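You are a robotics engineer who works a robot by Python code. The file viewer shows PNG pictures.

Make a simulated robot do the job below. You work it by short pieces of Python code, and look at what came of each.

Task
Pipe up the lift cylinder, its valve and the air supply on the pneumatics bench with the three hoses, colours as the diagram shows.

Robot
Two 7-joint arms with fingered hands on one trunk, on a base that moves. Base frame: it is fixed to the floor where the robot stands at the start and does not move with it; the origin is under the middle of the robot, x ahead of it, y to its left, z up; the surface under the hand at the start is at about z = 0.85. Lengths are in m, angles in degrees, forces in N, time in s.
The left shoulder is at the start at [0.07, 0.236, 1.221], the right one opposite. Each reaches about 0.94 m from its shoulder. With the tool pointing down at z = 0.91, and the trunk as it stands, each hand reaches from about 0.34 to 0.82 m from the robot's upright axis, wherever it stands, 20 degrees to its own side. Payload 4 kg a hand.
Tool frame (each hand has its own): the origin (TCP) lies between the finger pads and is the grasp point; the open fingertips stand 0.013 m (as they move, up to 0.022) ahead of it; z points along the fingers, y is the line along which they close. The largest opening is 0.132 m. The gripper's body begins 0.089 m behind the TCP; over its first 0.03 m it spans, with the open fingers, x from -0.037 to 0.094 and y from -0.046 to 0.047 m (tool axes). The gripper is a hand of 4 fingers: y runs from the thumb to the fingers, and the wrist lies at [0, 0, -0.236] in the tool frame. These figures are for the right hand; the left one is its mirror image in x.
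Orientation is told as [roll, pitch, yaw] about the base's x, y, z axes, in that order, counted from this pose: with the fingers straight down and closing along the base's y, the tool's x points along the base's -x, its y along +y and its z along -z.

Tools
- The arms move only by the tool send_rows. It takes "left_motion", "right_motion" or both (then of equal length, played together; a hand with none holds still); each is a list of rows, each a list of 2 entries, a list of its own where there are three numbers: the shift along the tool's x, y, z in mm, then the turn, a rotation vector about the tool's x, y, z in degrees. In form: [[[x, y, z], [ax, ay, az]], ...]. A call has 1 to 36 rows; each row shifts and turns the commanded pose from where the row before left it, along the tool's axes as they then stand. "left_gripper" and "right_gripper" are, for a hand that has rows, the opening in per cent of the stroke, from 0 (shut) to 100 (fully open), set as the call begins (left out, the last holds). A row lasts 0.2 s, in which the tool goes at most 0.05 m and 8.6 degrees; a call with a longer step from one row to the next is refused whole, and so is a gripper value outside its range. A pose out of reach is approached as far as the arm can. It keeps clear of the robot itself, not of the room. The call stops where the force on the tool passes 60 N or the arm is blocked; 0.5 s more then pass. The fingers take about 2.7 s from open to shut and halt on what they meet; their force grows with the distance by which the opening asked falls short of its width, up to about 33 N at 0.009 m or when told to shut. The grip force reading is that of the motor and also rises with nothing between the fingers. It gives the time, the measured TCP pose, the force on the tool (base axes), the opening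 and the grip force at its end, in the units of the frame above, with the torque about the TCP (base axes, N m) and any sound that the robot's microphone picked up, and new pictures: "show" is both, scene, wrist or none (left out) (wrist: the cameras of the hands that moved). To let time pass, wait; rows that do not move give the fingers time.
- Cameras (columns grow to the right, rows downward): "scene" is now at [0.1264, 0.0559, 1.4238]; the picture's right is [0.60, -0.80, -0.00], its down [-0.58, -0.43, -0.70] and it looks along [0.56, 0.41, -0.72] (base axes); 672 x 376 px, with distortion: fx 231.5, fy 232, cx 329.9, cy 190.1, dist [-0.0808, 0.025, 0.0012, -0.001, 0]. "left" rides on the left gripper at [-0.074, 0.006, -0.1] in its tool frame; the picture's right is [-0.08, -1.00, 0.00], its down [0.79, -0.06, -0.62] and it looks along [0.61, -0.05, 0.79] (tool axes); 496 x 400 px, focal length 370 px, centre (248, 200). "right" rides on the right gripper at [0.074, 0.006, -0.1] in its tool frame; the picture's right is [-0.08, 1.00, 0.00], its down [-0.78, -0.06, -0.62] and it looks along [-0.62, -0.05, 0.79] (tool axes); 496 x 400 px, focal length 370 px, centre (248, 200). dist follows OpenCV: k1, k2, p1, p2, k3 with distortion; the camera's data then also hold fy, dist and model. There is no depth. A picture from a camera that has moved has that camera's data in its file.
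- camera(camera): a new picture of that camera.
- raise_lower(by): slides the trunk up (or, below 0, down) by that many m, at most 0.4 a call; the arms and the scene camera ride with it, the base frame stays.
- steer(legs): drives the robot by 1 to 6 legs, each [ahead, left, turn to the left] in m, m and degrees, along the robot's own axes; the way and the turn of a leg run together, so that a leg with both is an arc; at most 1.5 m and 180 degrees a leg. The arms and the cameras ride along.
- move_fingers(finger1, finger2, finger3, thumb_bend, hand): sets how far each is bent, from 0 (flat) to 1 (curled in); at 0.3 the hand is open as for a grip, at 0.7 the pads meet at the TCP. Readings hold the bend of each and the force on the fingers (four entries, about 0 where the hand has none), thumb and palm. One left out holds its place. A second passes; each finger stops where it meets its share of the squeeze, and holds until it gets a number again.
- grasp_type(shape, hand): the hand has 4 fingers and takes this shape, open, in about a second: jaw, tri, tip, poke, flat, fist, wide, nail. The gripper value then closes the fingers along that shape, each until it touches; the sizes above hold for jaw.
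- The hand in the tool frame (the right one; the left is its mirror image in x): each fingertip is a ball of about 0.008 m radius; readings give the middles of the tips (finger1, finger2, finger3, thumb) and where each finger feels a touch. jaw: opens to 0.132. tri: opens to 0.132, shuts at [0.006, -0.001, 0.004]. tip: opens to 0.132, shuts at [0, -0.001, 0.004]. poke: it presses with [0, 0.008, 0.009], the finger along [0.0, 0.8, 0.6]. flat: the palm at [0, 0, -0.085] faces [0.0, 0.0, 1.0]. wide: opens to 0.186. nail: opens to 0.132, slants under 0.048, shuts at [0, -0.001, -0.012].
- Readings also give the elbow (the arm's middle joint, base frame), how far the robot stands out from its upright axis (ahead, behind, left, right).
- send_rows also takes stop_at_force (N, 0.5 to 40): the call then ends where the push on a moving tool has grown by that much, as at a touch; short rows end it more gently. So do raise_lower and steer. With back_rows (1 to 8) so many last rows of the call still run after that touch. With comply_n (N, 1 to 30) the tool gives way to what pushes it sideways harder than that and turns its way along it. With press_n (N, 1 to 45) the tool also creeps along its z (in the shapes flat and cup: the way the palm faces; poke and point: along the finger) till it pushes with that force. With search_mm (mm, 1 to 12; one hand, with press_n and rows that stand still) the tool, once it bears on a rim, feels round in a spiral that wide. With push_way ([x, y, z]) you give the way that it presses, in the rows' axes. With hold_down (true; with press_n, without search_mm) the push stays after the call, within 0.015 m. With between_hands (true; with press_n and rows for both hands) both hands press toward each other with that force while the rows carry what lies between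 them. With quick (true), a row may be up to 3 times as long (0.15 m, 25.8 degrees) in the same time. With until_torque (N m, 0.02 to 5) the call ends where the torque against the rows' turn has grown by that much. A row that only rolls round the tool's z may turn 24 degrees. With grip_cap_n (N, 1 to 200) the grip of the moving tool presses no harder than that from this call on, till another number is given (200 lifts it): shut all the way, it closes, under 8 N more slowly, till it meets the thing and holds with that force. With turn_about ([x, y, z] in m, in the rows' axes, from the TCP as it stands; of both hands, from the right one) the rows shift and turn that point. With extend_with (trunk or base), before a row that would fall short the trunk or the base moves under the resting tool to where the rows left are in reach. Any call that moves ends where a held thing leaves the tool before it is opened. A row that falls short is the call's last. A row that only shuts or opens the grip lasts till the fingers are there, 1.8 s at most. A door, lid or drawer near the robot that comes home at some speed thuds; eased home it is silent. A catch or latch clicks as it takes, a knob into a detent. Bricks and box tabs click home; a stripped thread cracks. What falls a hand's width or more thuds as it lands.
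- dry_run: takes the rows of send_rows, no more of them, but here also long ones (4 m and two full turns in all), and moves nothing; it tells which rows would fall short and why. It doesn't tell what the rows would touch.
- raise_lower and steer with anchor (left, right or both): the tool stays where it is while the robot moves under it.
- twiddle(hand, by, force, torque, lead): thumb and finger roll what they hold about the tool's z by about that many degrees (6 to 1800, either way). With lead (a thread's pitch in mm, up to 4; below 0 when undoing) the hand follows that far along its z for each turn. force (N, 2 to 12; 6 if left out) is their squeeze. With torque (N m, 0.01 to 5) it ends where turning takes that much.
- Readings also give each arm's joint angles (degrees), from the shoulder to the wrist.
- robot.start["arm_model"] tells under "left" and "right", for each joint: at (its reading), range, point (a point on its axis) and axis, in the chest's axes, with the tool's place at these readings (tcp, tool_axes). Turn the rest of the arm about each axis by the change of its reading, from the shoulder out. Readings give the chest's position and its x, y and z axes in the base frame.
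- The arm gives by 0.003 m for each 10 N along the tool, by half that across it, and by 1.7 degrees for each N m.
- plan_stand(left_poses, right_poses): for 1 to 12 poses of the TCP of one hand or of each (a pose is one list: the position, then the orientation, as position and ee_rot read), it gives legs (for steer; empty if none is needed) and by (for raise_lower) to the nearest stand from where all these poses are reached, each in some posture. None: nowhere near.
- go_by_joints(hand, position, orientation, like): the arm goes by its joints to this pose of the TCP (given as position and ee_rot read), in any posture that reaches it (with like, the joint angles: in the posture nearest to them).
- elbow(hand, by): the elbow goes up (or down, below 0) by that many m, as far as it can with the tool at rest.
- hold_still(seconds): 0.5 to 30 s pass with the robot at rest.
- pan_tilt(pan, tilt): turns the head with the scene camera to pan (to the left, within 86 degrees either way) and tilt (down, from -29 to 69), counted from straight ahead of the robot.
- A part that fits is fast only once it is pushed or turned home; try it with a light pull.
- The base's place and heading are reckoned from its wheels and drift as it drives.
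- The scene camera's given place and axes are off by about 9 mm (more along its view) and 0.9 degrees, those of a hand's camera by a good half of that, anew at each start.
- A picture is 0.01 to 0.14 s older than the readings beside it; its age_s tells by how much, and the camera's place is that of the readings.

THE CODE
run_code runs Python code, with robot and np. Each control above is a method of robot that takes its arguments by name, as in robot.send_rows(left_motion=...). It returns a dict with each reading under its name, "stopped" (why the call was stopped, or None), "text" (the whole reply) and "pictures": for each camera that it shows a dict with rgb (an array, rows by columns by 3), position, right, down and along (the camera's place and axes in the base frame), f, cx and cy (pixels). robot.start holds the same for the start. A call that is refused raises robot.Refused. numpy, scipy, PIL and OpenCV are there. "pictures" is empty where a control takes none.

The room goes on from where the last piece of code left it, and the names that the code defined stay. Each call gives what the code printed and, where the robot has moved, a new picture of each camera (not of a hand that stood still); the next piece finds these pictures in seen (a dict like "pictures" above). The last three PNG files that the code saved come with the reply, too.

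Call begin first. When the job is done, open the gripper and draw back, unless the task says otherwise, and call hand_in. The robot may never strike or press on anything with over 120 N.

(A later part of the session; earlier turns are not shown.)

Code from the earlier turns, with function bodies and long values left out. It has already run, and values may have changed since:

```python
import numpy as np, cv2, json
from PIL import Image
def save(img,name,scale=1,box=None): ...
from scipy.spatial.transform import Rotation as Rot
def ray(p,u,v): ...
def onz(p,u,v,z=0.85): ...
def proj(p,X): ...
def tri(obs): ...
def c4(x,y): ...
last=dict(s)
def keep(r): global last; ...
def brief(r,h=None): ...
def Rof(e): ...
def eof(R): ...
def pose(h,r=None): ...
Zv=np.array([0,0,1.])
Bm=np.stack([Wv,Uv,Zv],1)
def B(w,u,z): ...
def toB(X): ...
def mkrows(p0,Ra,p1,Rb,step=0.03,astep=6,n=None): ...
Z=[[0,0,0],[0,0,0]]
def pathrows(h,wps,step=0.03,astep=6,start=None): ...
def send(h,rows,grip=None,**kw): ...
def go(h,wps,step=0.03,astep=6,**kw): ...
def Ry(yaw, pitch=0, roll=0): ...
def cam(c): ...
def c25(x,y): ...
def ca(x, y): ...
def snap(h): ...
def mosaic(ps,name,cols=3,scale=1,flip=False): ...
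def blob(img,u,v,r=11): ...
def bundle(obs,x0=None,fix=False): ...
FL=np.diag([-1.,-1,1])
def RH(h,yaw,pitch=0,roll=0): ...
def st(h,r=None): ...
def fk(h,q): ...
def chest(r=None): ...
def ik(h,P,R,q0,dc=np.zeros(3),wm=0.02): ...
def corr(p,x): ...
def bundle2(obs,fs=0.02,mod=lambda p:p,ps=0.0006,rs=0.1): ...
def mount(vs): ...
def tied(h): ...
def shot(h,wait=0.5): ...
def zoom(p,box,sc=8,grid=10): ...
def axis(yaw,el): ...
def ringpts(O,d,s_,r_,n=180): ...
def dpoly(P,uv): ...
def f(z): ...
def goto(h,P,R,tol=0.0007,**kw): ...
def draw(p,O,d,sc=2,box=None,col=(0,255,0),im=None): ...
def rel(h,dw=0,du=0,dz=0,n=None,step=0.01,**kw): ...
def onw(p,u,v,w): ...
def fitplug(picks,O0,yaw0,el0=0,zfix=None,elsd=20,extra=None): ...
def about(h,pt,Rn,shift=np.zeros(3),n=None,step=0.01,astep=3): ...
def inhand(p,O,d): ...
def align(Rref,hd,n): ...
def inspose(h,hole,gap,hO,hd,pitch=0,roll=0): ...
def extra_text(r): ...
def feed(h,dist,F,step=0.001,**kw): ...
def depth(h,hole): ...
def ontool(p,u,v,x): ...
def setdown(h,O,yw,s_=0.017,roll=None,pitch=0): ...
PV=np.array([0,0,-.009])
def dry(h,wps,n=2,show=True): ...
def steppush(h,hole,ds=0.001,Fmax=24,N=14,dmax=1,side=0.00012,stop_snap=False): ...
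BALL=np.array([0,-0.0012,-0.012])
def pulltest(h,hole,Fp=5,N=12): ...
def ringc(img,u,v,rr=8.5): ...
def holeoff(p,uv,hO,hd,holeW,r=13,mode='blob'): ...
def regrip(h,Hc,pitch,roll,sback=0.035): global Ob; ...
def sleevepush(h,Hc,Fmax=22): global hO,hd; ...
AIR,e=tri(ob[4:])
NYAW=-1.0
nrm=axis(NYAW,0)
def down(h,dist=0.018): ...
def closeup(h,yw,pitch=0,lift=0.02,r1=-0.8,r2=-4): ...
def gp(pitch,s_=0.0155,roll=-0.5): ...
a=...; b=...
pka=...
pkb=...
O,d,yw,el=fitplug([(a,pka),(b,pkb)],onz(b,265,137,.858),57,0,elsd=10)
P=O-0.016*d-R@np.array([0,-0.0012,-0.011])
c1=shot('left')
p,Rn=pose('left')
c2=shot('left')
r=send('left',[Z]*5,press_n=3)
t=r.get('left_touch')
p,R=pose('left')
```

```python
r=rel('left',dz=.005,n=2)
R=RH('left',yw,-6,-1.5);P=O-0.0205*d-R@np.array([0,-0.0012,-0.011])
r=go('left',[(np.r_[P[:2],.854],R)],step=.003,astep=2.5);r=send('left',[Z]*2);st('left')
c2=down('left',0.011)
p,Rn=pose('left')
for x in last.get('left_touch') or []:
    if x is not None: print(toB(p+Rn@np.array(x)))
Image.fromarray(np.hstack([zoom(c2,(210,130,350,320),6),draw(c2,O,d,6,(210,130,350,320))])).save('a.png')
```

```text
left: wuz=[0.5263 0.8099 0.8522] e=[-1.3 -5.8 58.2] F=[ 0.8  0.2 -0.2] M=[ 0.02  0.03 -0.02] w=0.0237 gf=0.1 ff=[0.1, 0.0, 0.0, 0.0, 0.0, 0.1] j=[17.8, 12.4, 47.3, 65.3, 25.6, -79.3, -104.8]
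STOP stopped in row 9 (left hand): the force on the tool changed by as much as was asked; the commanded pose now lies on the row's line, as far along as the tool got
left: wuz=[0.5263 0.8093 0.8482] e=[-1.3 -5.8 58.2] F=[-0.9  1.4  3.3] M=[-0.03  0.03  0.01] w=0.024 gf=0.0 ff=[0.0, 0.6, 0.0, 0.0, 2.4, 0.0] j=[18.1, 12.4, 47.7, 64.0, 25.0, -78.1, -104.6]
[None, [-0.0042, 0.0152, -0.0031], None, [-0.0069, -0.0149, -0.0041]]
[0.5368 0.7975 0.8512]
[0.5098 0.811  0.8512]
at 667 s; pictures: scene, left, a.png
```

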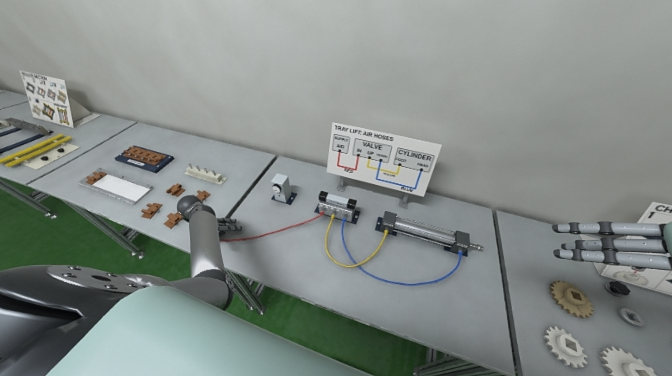

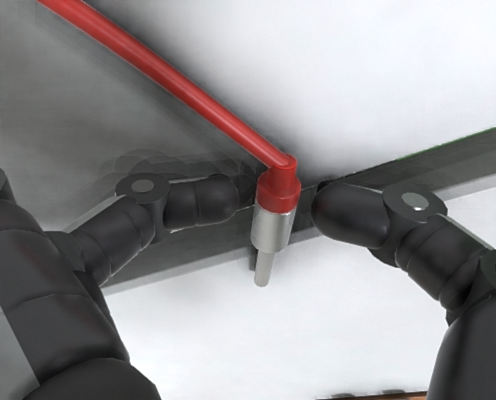

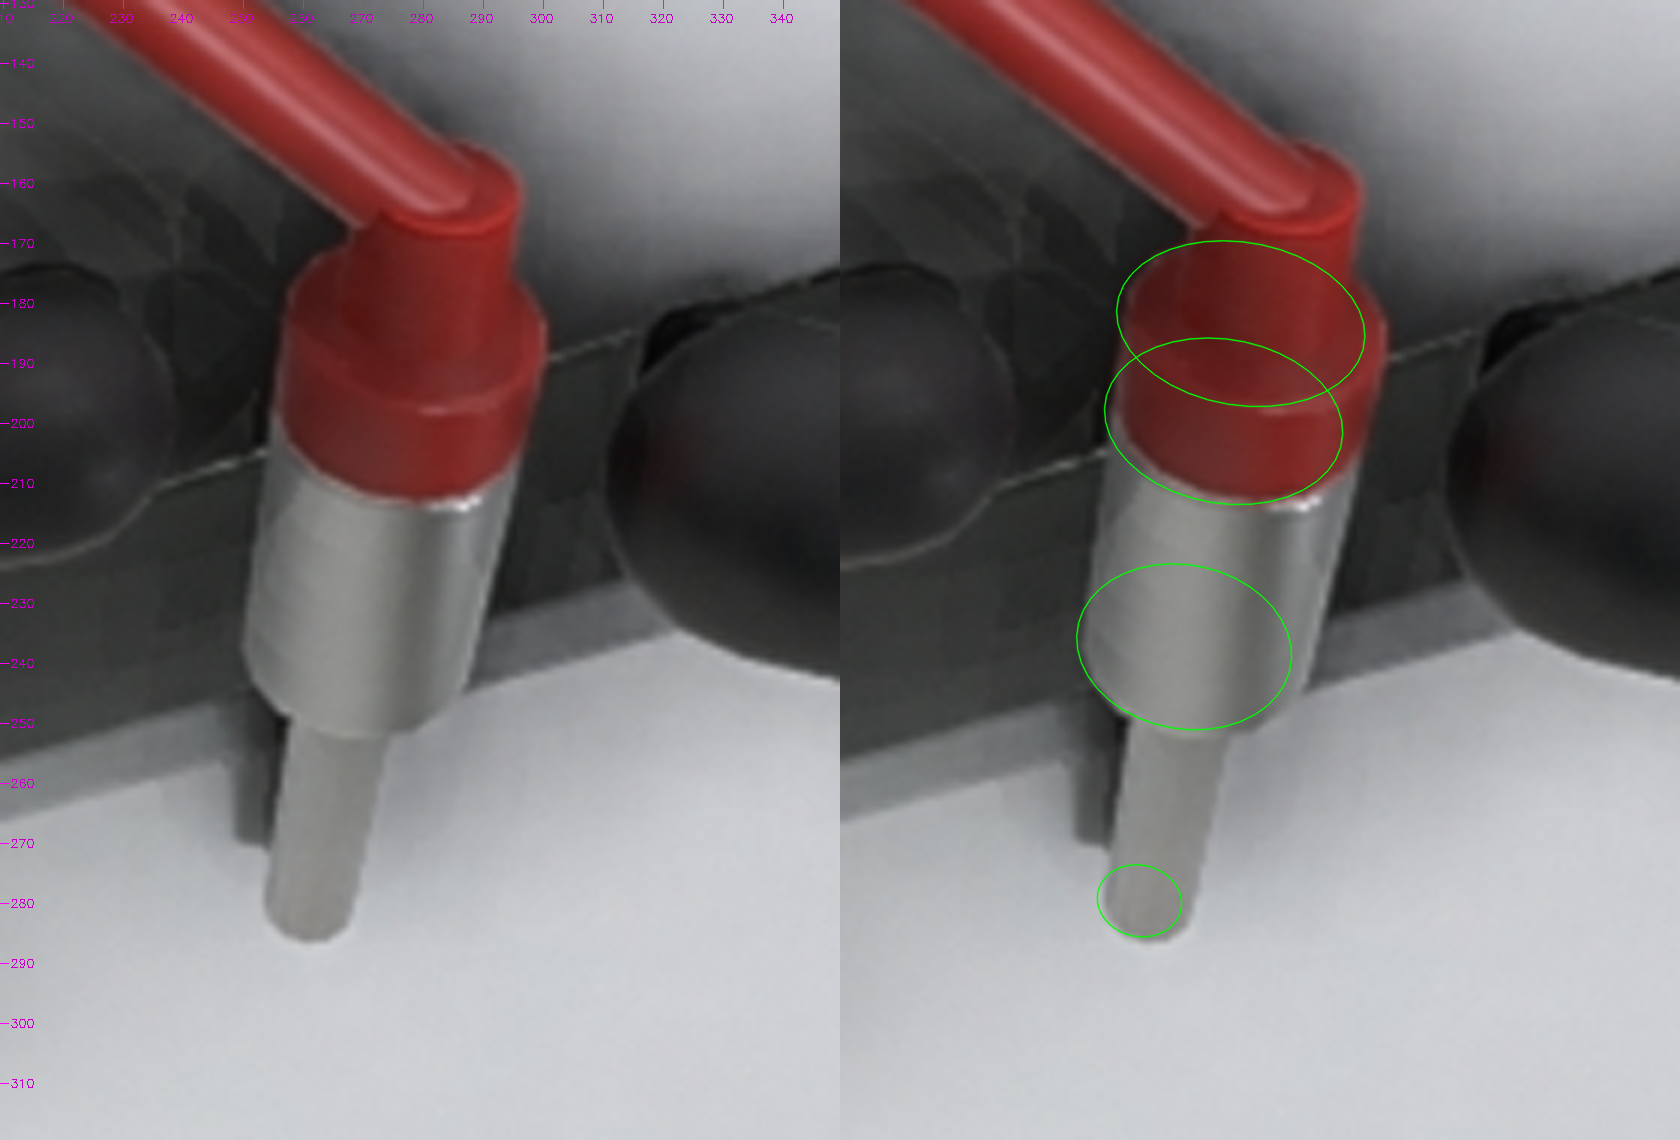

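```python
h='left'
r=send(h,[Z]*9,grip=0,press_n=4,grip_cap_n=5);st(h);print(r[h+'_fingertips'],r.get(h+'_touch'))
r=send(h,about(h,PV,RH(h,yw,-6,-4.5),n=4)+[Z]*3,press_n=4);st(h)
r=send(h,[Z]*5,press_n=5,grip=0,grip_cap_n=10);st(h);print(r[h+'_fingertips'],r.get(h+'_touch'))
c3=shot(h,0)
Image.fromarray(zoom(c3,(210,130,350,320),6)).save('a.png')
```

```text
left: wuz=[0.5288 0.8074 0.8466] e=[-2.2 -5.9 58.3] F=[ 2.9 -1.1  4.5] M=[-0.29 -0.37  0.03] w=0.0092 gf=5.0 ff=[2.6, 3.8, 2.6, 0.1, 3.8, 0.0] j=[18.5, 12.1, 48.9, 64.1, 24.3, -78.0, -104.9]
[[-0.023, 0.0977, -0.0081], [-0.0003, 0.0106, -0.01], [0.0234, 0.092, -0.0026], [0.0005, -0.0152, -0.0132]] [[-0.0237, 0.0971, -0.002], [-0.0011, 0.0048, -0.0116], [0.0216, 0.0911, 0.0033], [-0.0001, -0.0094, -0.0112]]
left: wuz=[0.5277 0.8086 0.8469] e=[-3.8 -5.9 58.2] F=[ 1.8 -0.8  4.4] M=[-0.22 -0.24  0.03] w=0.0092 gf=4.6 ff=[2.7, 4.1, 1.1, 0.0, 4.5, 0.0] j=[18.9, 11.5, 51.5, 64.7, 22.8, -78.1, -105.8]
left: wuz=[0.528  0.8084 0.847 ] e=[-4.  -5.9 58.1] F=[ 2.1 -1.1  5.1] M=[-0.25 -0.35  0.03] w=0.0081 gf=10.4 ff=[2.6, 8.3, 2.2, 0.0, 8.9, 0.0] j=[19.0, 11.4, 51.7, 64.7, 22.6, -78.0, -105.9]
[[-0.0232, 0.0919, -0.0048], [-0.0004, 0.0097, -0.0106], [0.0226, 0.0879, 0.0001], [0.0005, -0.0152, -0.0132]] [[-0.0239, 0.0921, 0.0021], [-0.0011, 0.0051, -0.0116], [0.0223, 0.0863, 0.0062], [-0.0012, -0.0096, -0.0108]]
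at 672 s; pictures: scene, left, a.png
```

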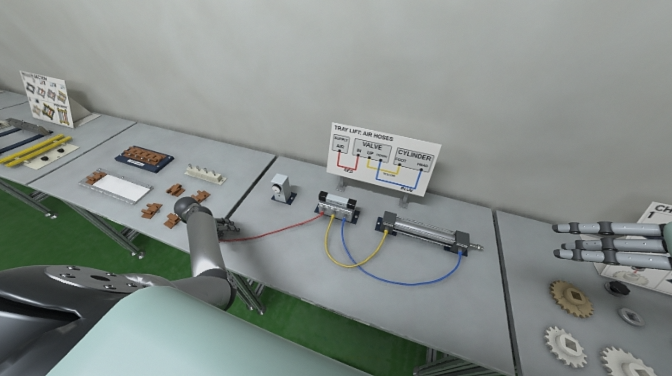

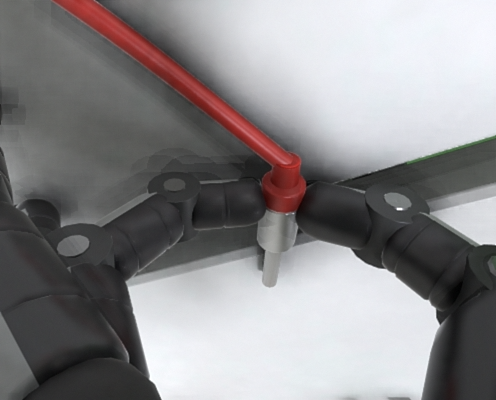

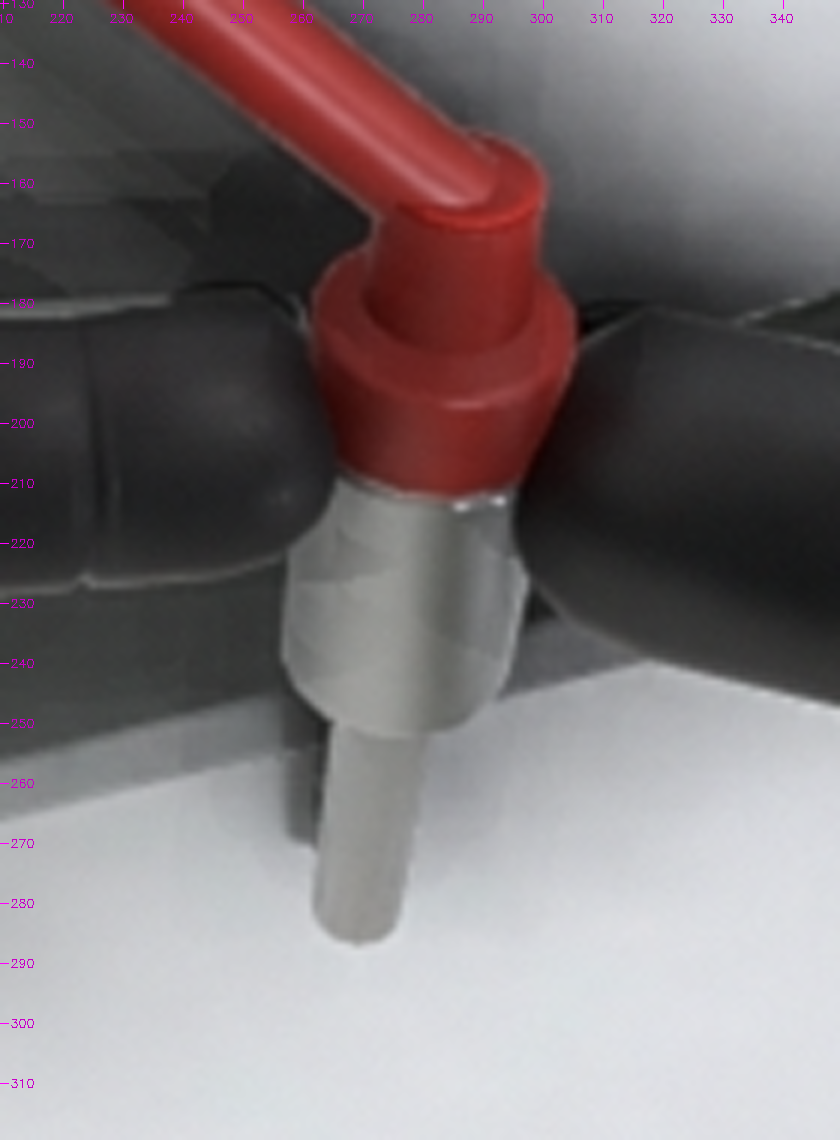

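```python
r=rel(h,dz=0.018,step=0.004);r=send(h,[Z]*3,grip=0,grip_cap_n=18);st(h);print(r[h+'_fingertips'],r.get(h+'_touch'))
c4_=shot(h,0)
wps=[(B(.555,.755,.875),RH('left',45,-6,-4))]
if dry('left',wps,3): r=go('left',wps,step=.008,astep=3);st('left')
c5=shot(h,0)
S=cam('scene');save(S['rgb'],'b.png',5,(150,150,400,300))
Image.fromarray(np.hstack([zoom(c,(210,130,350,320),5) for c in(c4_,c5)])).save('a.png')
```

```text
left: wuz=[0.5276 0.8081 0.8646] e=[-3.7 -6.  58.2] F=[ 0.5 -0.5  0. ] M=[-0.03  0.01 -0.02] w=0.007 gf=18.0 ff=[0.1, 15.8, 0.0, 0.0, 15.5, 0.1] j=[17.7, 11.4, 50.0, 68.5, 23.6, -81.0, -105.5]
[[-0.0226, 0.0791, 0.0042], [-0.0004, 0.0097, -0.0106], [0.0225, 0.0801, 0.003], [0.0, -0.0151, -0.013]] [None, [-0.0014, 0.0055, -0.0107], None, [0.0001, -0.0085, -0.0112]]
every row is in reach
left: wuz=[0.5535 0.755  0.8758] e=[-4.  -6.1 44.9] F=[ 0.2  0.8 -0.6] M=[0.   0.   0.02] w=0.0069 gf=17.7 ff=[0.0, 15.9, 0.0, 0.1, 16.0, 0.0] j=[15.6, 7.5, 44.6, 75.1, 19.6, -84.9, -109.0]
at 676 s; pictures: scene, left, b.png, a.png
```

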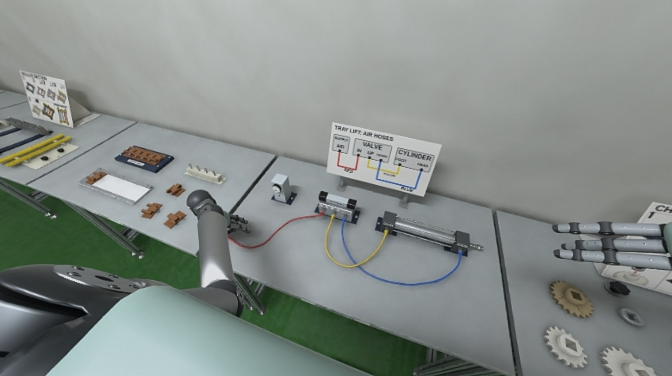

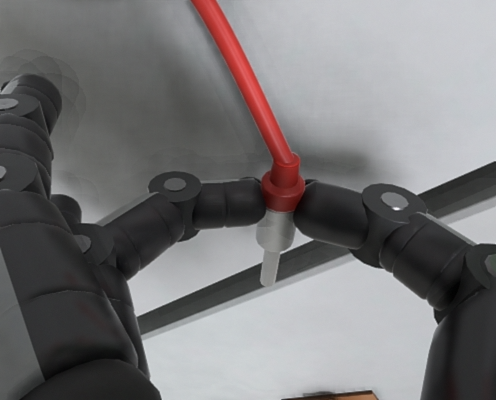

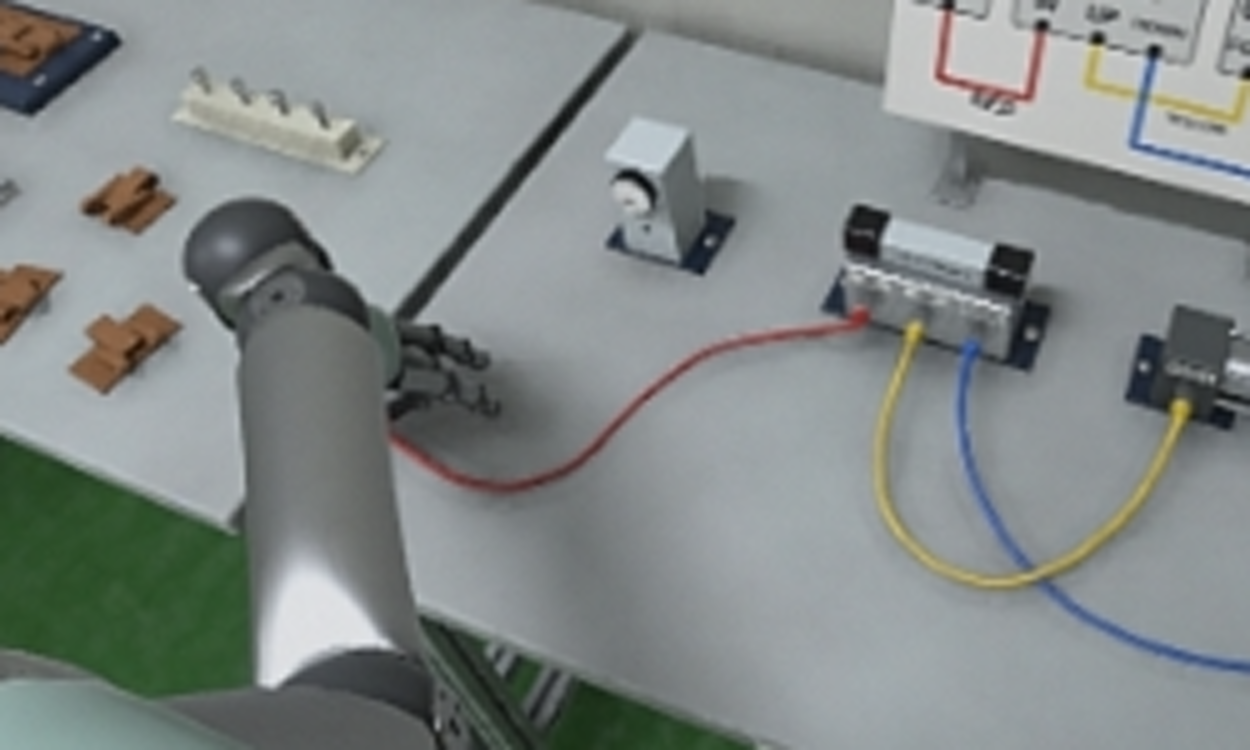

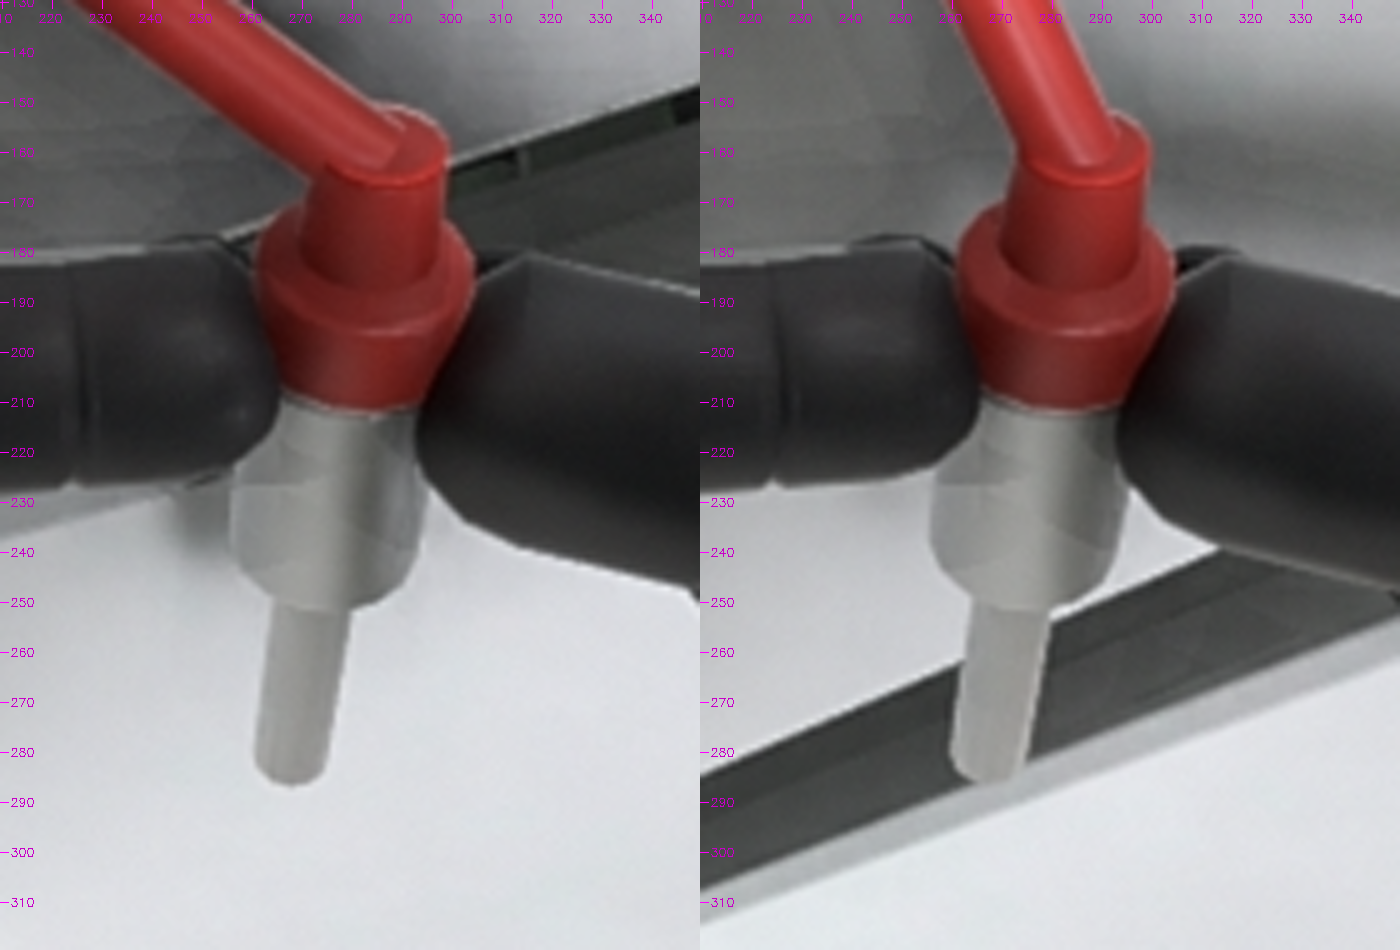

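```python
wps=[(B(.54,.70,.88),RH('left',38,-6,-4)),(B(.56,.65,.885),RH('left',22,-6,-4))]
if dry('left',wps,3): r=go('left',wps,step=.008,astep=3);st('left')
S=cam('scene');save(S['rgb'],'b.png',5,(150,150,400,300))
```

```text
every row is in reach
left: wuz=[0.5612 0.6512 0.8824] e=[-4.1 -5.7 21.7] F=[0.3 0.2 0.2] M=[-0.01  0.01  0.  ] w=0.0069 gf=17.7 ff=[0.0, 15.8, 0.0, 0.0, 15.9, 0.0] j=[8.9, 0.0, 36.6, 88.1, 11.7, -90.6, -115.4]
at 680 s; pictures: scene, left, b.png
```

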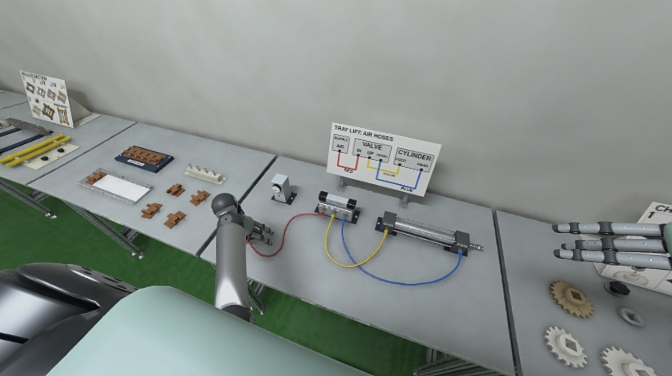

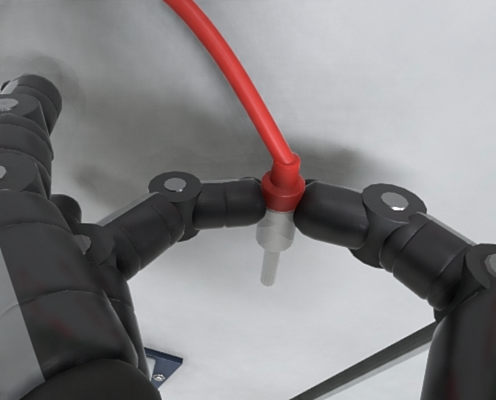

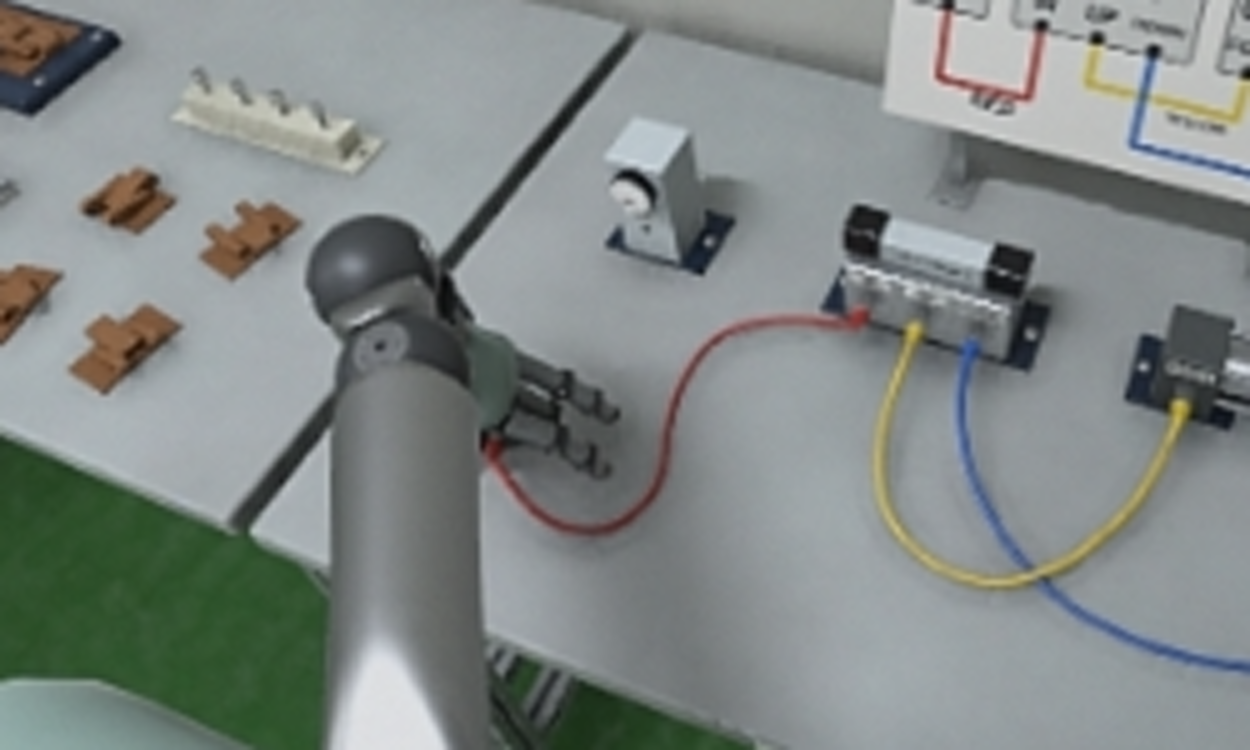

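```python
pk=dict(tp=[(260,280),(275,281.5),(267.5,286.5)],bf=[(256,235),(293,238.5),(274,251.7),(261,246),(287,249)],cf=[(283,212),(268,208.5),(293,210.5)],cr=[(261.3,182),(304.7,185),(283,196.5),(266,173.5),(300,175.5),(269,192.5),(297,193.5)])
O1,d1,yw1,el=fitplug([(c5,pk)],c5['tp']+c5['tR']@np.array([.02,-.002,-.009]),45,0,elsd=10)
hO,hd=inhand(c5,O1,d1);print(hO,hd)
hole=AIR
P,R=inspose('left',hole,0.035,hO,hd,-6,-6)
print(eof(Bm.T@R@FL))
wps=[(B(.63,.645,.89),RH('left',8,-6,-5))]
if dry('left',wps,3): r=go('left',wps,step=.008,astep=3);st('left')
r=keep(robot.raise_lower(by=-0.08,anchor='left'));print(r['stopped']);st('left')
if dry('left',[(P,R),(P+nrm*.052,R)],4):
    r=go('left',[(P,R)],step=.008,astep=3);st('left')
c6=shot('left');st('left')
Image.fromarray(zoom(c6,(200,130,360,370),5)).save('a.png')
```

```text
plug [0.5633 0.7696 0.8854] yaw 46.1 el -0.0 rms 0.48 sd [0.3 0.5 0.5 0.2 0.4]
[ 0.0181 -0.0029 -0.0079] [ 0.994  -0.0277  0.1054]
[-5.9985 -6.1828 -1.9496]
every row is in reach
left: wuz=[0.629  0.6455 0.8906] e=[-5.  -5.9  8.3] F=[ 0.4  0.  -0.9] M=[-0.02  0.04  0.02] w=0.0069 gf=18.3 ff=[0.1, 15.9, 0.0, 0.0, 16.0, 0.1] j=[18.3, 4.0, 34.7, 76.0, 4.8, -90.0, -120.1]
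None
left: wuz=[0.6295 0.6444 0.8912] e=[-4.8 -6.   8.4] F=[-0.1  0.2  0.3] M=[-0.02  0.    0.02] w=0.0071 gf=17.5 ff=[0.0, 15.8, 0.0, 0.0, 16.0, 0.1] j=[18.4, 5.7, 30.6, 87.4, 10.6, -102.4, -122.1]
every row is in reach
left: wuz=[0.7099 0.639  0.8849] e=[-5.9 -6.4 -2.3] F=[ 0.4  0.  -0.3] M=[-0.01 -0.01  0.01] w=0.0071 gf=18.2 ff=[0.0, 15.8, 0.0, 0.0, 15.8, 0.0] j=[31.1, 8.7, 29.2, 67.2, 4.5, -95.9, -125.7]
left: wuz=[0.7098 0.6392 0.885 ] e=[-6.  -6.3 -2.3] F=[ 0.3 -0.9  0. ] M=[0.01 0.02 0.02] w=0.0071 gf=18.4 ff=[0.0, 15.8, 0.0, 0.0, 15.8, 0.1] j=[31.2, 8.8, 29.1, 67.0, 4.6, -96.0, -125.5]
at 687 s; pictures: scene, right, left, a.png
```

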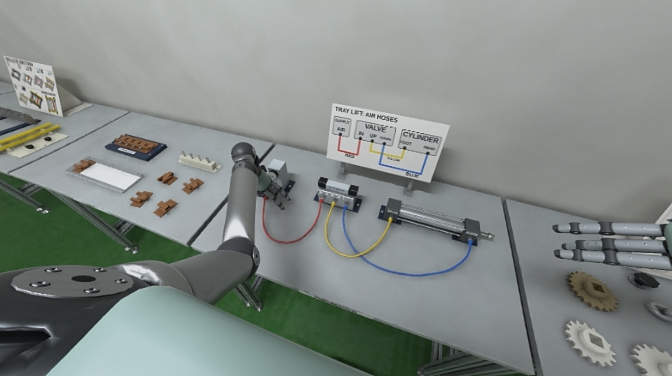

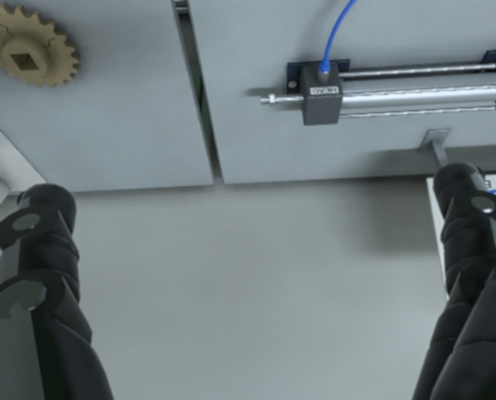

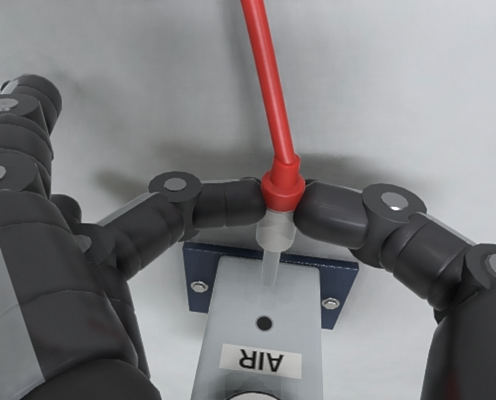

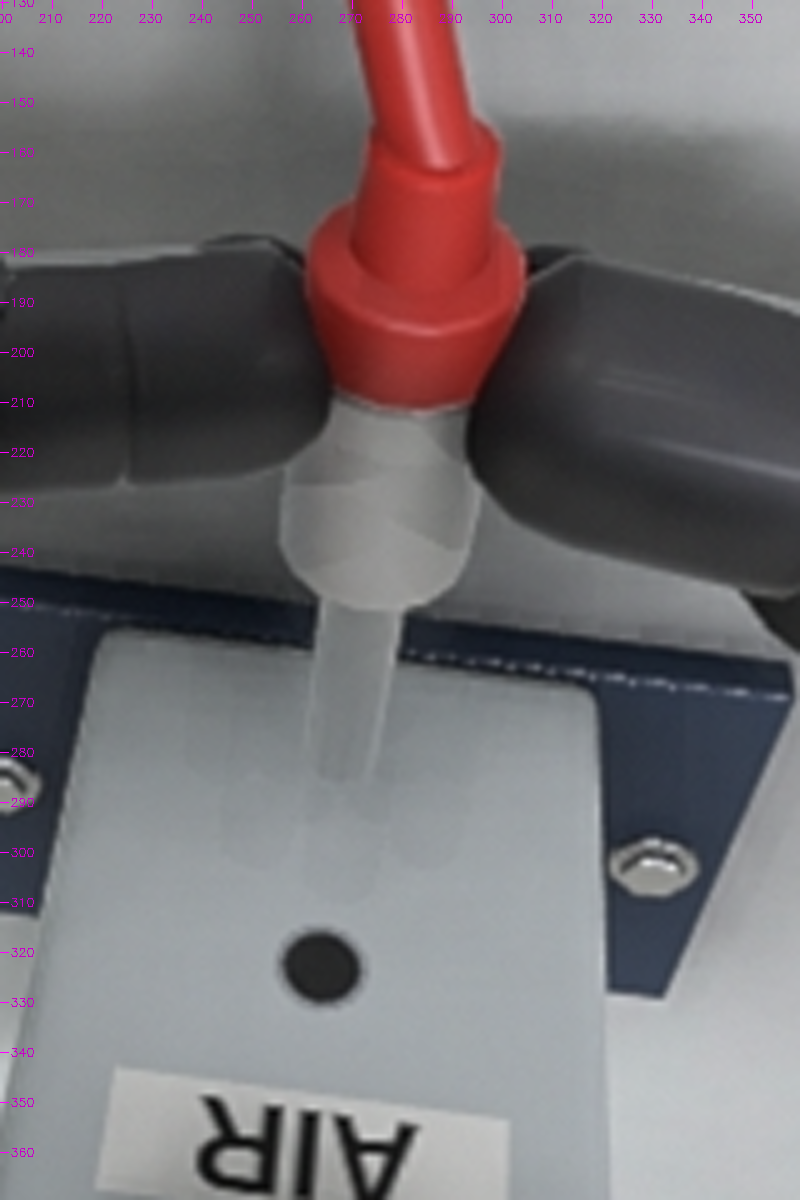

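```python
H,g,lat=holeoff(c6,(264,323),hO,hd,hole)
p,R=pose('left');Rn=align(R,hd,nrm)
r=send('left',about('left',hO+hd*.0285,Rn,lat+nrm*(g-0.014),step=.005,astep=1.5));c7=shot('left');st('left')
H,g,lat=holeoff(c7,proj(c7,H),hO,hd,hole,11)
if np.linalg.norm(lat)>0.0005:
    p,R=pose('left');r=send('left',mkrows(p,R,p+lat*.9+nrm*.001,R,n=2));c7=shot('left');st('left')
    H,g,lat=holeoff(c7,proj(c7,H),hO,hd,hole,11)
if np.linalg.norm(lat)<0.0008:
    r=feed('left',g+0.013,4,step=.0015);depth('left',H)
c8=shot('left',0);print(last.get('left_touch'))
Image.fromarray(np.hstack([draw(c,c['tp']+c['tR']@hO,c['tR']@hd,5,(200,150,360,350)) for c in(c7,c8)])).save('a.png')
```

```text
blob [263.9 323.1  15.2] hole [0.7895 0.642  0.8955] gap 33.9 lat u,z [1.0441 0.9075] dir [-1.3505  0.1172]
left: wuz=[0.7285 0.6386 0.8867] e=[-5.9 -6.2 -1.7] F=[ 0.4  0.3 -0.2] M=[-0.03  0.02  0.01] w=0.0071 gf=17.9 ff=[0.0, 15.8, 0.0, 0.0, 15.8, 0.0] j=[34.6, 10.0, 27.9, 61.5, 4.6, -94.0, -124.2]
blob [263.5 298.2  15.7] hole [0.7894 0.6406 0.8951] gap 15.3 lat u,z [-0.5079 -1.1289] dir [-0.7398  0.0189]
left: wuz=[0.7301 0.6395 0.8857] e=[-6.  -6.3 -1.7] F=[ 0.5  0.6 -0.2] M=[ 0.02  0.04 -0.01] w=0.0071 gf=17.8 ff=[0.0, 15.8, 0.2, 0.0, 15.8, 0.0] j=[34.8, 10.1, 27.8, 60.9, 4.6, -93.5, -124.1]
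blob [264.3 300.9  16.1] hole [0.7895 0.6419 0.8964] gap 13.6 lat u,z [-0.1047  1.1705] dir [-0.7506  0.1172]
[None, [-0.0009, 0.005, -0.0112], None, [-0.001, -0.0083, -0.0126]]
at 690 s; pictures: scene, left, a.png
```

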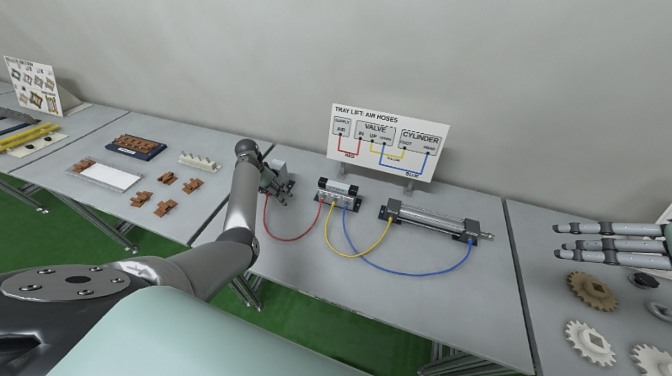

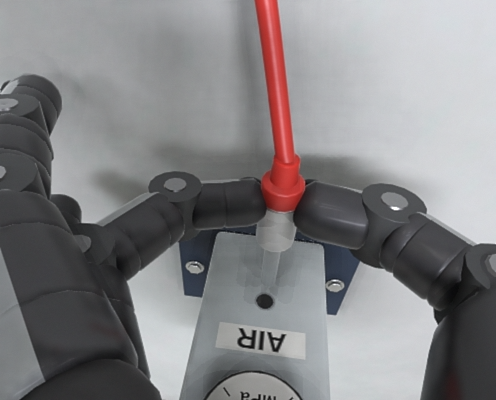

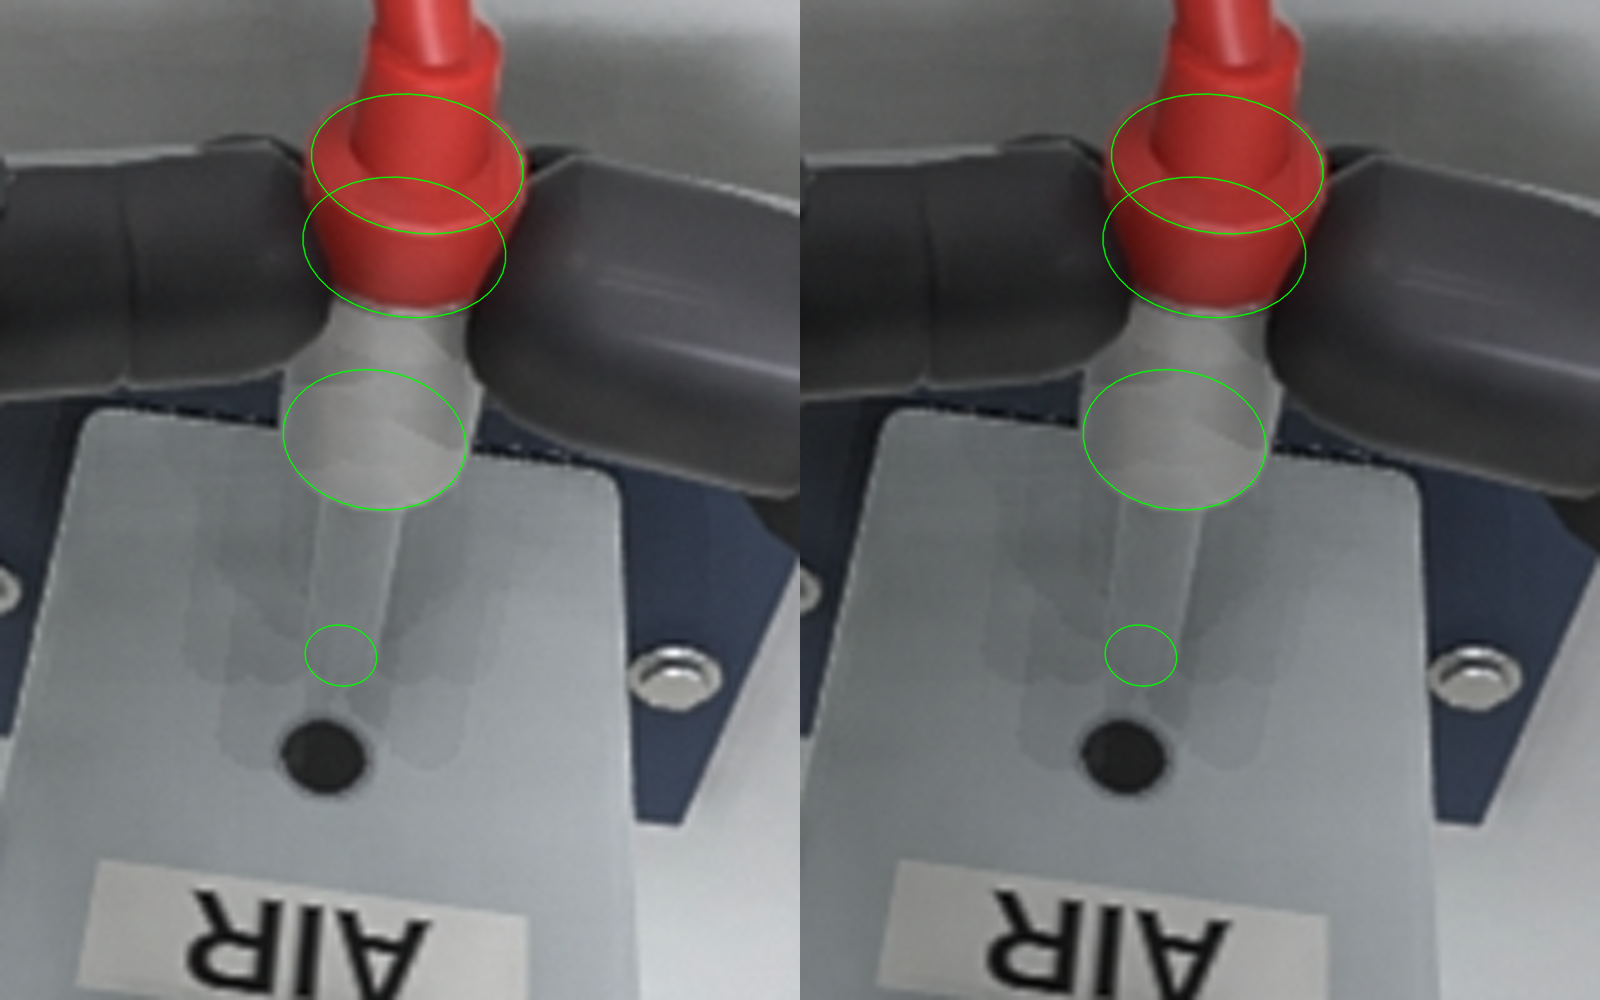

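```python
p,R=pose('left');r=send('left',mkrows(p,R,p+Zv*.0005+nrm*.002,R,n=2))
r=feed('left',0.025,4,step=.0015);depth('left',H)
c8=shot('left',0);print(last.get('left_touch'))
Image.fromarray(draw(c8,c8['tp']+c8['tR']@hO,c8['tR']@hd,5,(200,150,360,400))).save('a.png')
```

```text
STOP stopped in row 17 (left hand): the force on the tool changed by as much as was asked; the commanded pose now lies on the row's line, as far along as the tool got
left: wuz=[0.7545 0.6378 0.8843] e=[-6.  -6.2 -1.7] F=[-0.6  0.4  0.1] M=[0.   0.01 0.03] w=0.007 gf=18.1 ff=[0.0, 15.7, 0.1, 0.0, 16.7, 0.1] j=[39.5, 11.5, 26.3, 52.7, 4.1, -90.1, -122.7]
tip past face 10.8 mm lat [-1.364  -2.6501]
[None, [-0.0007, 0.0053, -0.011], None, [0.0002, -0.009, -0.0125]]
at 694 s; pictures: scene, left, a.png
```

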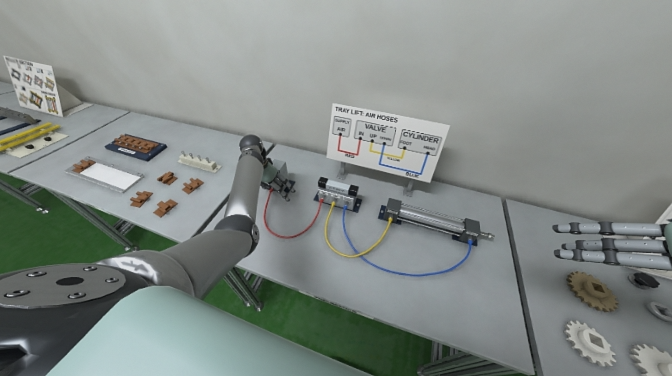

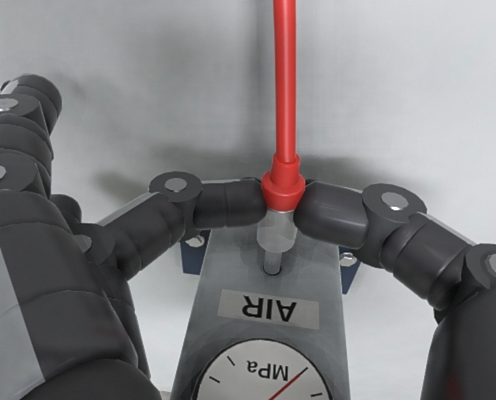

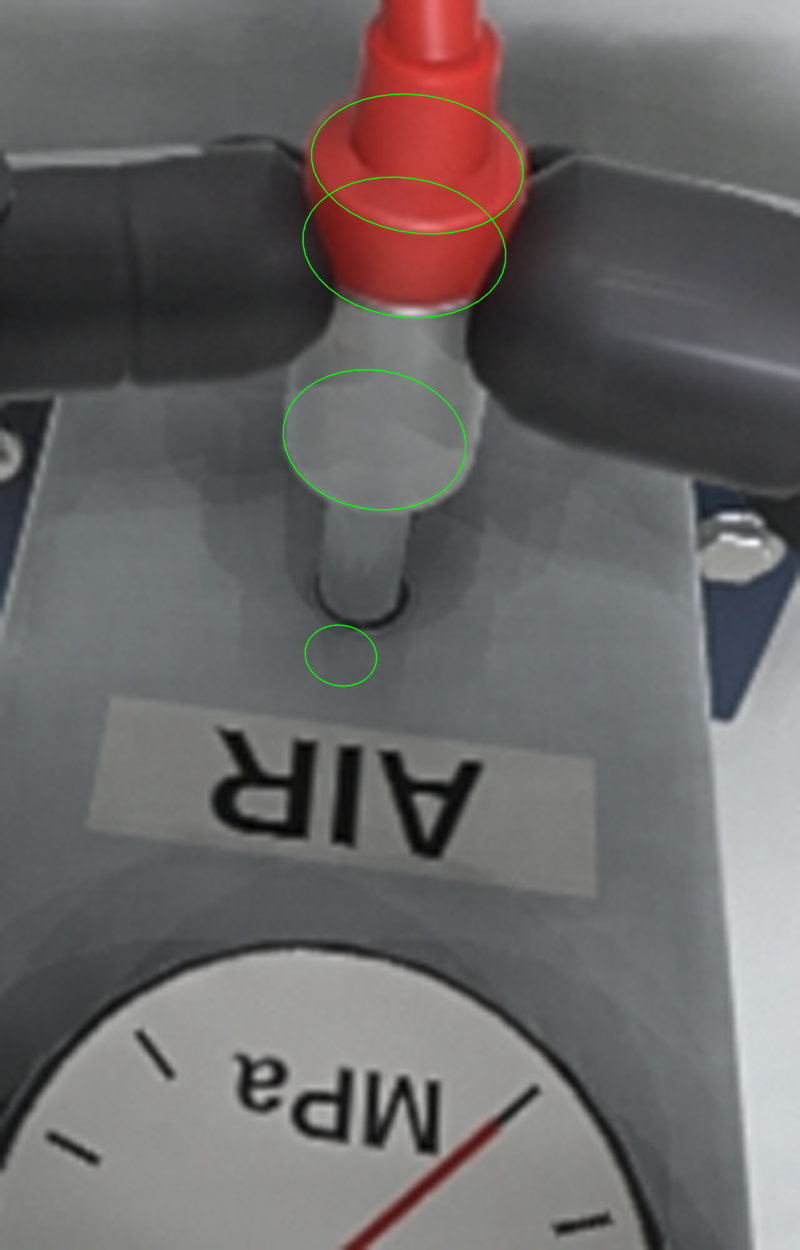

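```python
print(H, AIR, nrm)
c=shot('left')
```

```text
[0.622  0.8052 0.8964] [0.6222 0.8044 0.8954] [0.9774 0.2113 0.    ]
at 695 s; pictures: scene
```

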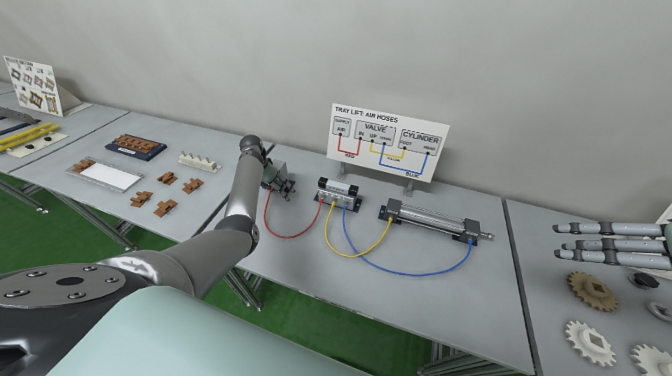

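```python
steppush('left',H,0.0013,14,10,dmax=.0138)
st('left')
c=shot('left')
save(c,'c.png') if False else None
from PIL import Image
Image.fromarray(c['rgb']).resize((992,800)).save('c.png')
```

```text
depth 10.9 F [-2.8  1.3  0.4] M [-0.01 -0.05  0.03] [0.1, 15.8, 0.0, 0.1, 16.6, 0.0] 0.007
depth 9.4 F [-5.9  1.7 -0.3] M [-0.02 -0.04  0.06] [0.0, 15.4, 0.0, 0.0, 17.0, 0.0] 0.007
depth 9.6 F [-7.2  1.8  0. ] M [-0.02 -0.13  0.07] [0.0, 15.3, 0.0, 0.1, 17.3, 0.1] 0.0067
depth 13.5 F [-5.1  1.8  0.3] M [ 0.01 -0.04  0.04] [0.0, 15.5, 0.0, 0.0, 17.2, 0.0] 0.0067
depth 14.0 F [-5.1  1.2  0.7] M [ 0.05 -0.08  0.05] [0.0, 15.8, 0.1, 0.0, 16.8, 0.1] 0.0067
left: wuz=[0.7578 0.6388 0.8854] e=[-6.  -6.3 -1.5] F=[-6.   1.6  0.8] M=[ 0.05 -0.08  0.05] w=0.0067 gf=17.9 ff=[0.0, 15.8, 0.1, 0.0, 16.8, 0.1] j=[40.5, 11.9, 26.1, 50.8, 4.0, -89.3, -122.4]
at 700 s; pictures: scene, left, c.png
```

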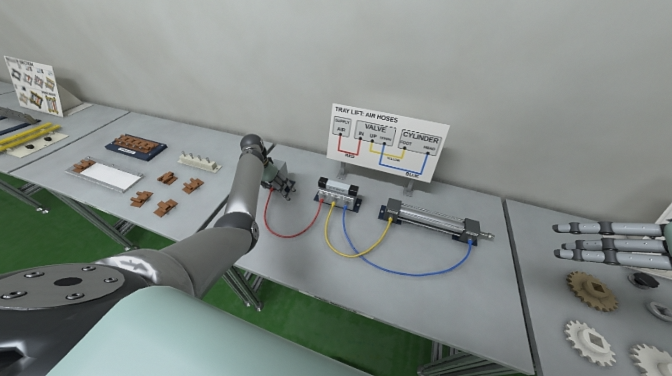

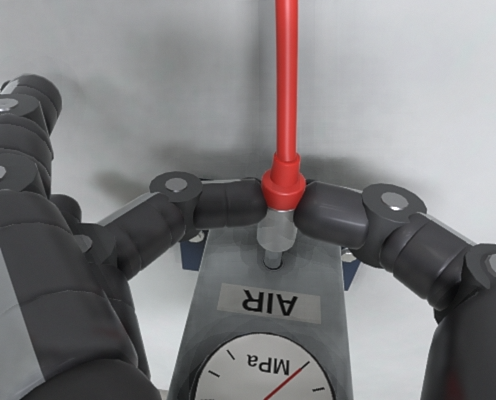

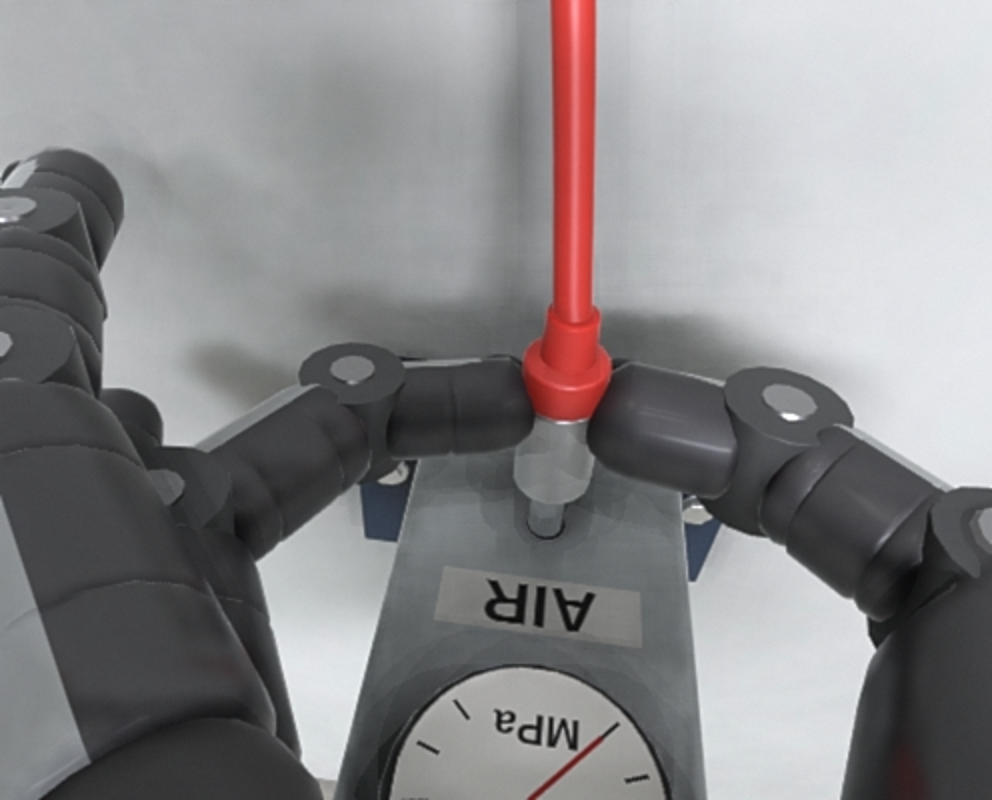

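```python
Hc=AIR.copy()*0.5+H*0.5
p,R=pose('left');dp=(p+R@(hO+hd*.0285)-Hc)@nrm;print(dp)
for pit,rol in [(-28,-10),(-25,-10),(-25,-15),(-22,-10)]:
    Ob_=Hc-nrm*(0.0285-dp+0.0007)
    Rt=Rot.from_rotvec(nrm*np.radians(rol)).as_matrix()@RH('left',NYAW,pit,0)
    tgt=Ob_-nrm*.035-Zv*0.0005
    print(pit,rol,dry('left',[(tgt-Rt@BALL,Rt),(tgt-Rt@BALL+nrm*.022,Rt)],4))
```

```text
0.014035188248281573
every row is in reach
-28 -10 True
every row is in reach
-25 -10 True
every row is in reach
-25 -15 True
every row is in reach
-22 -10 True
at 700 s; pictures: scene
```

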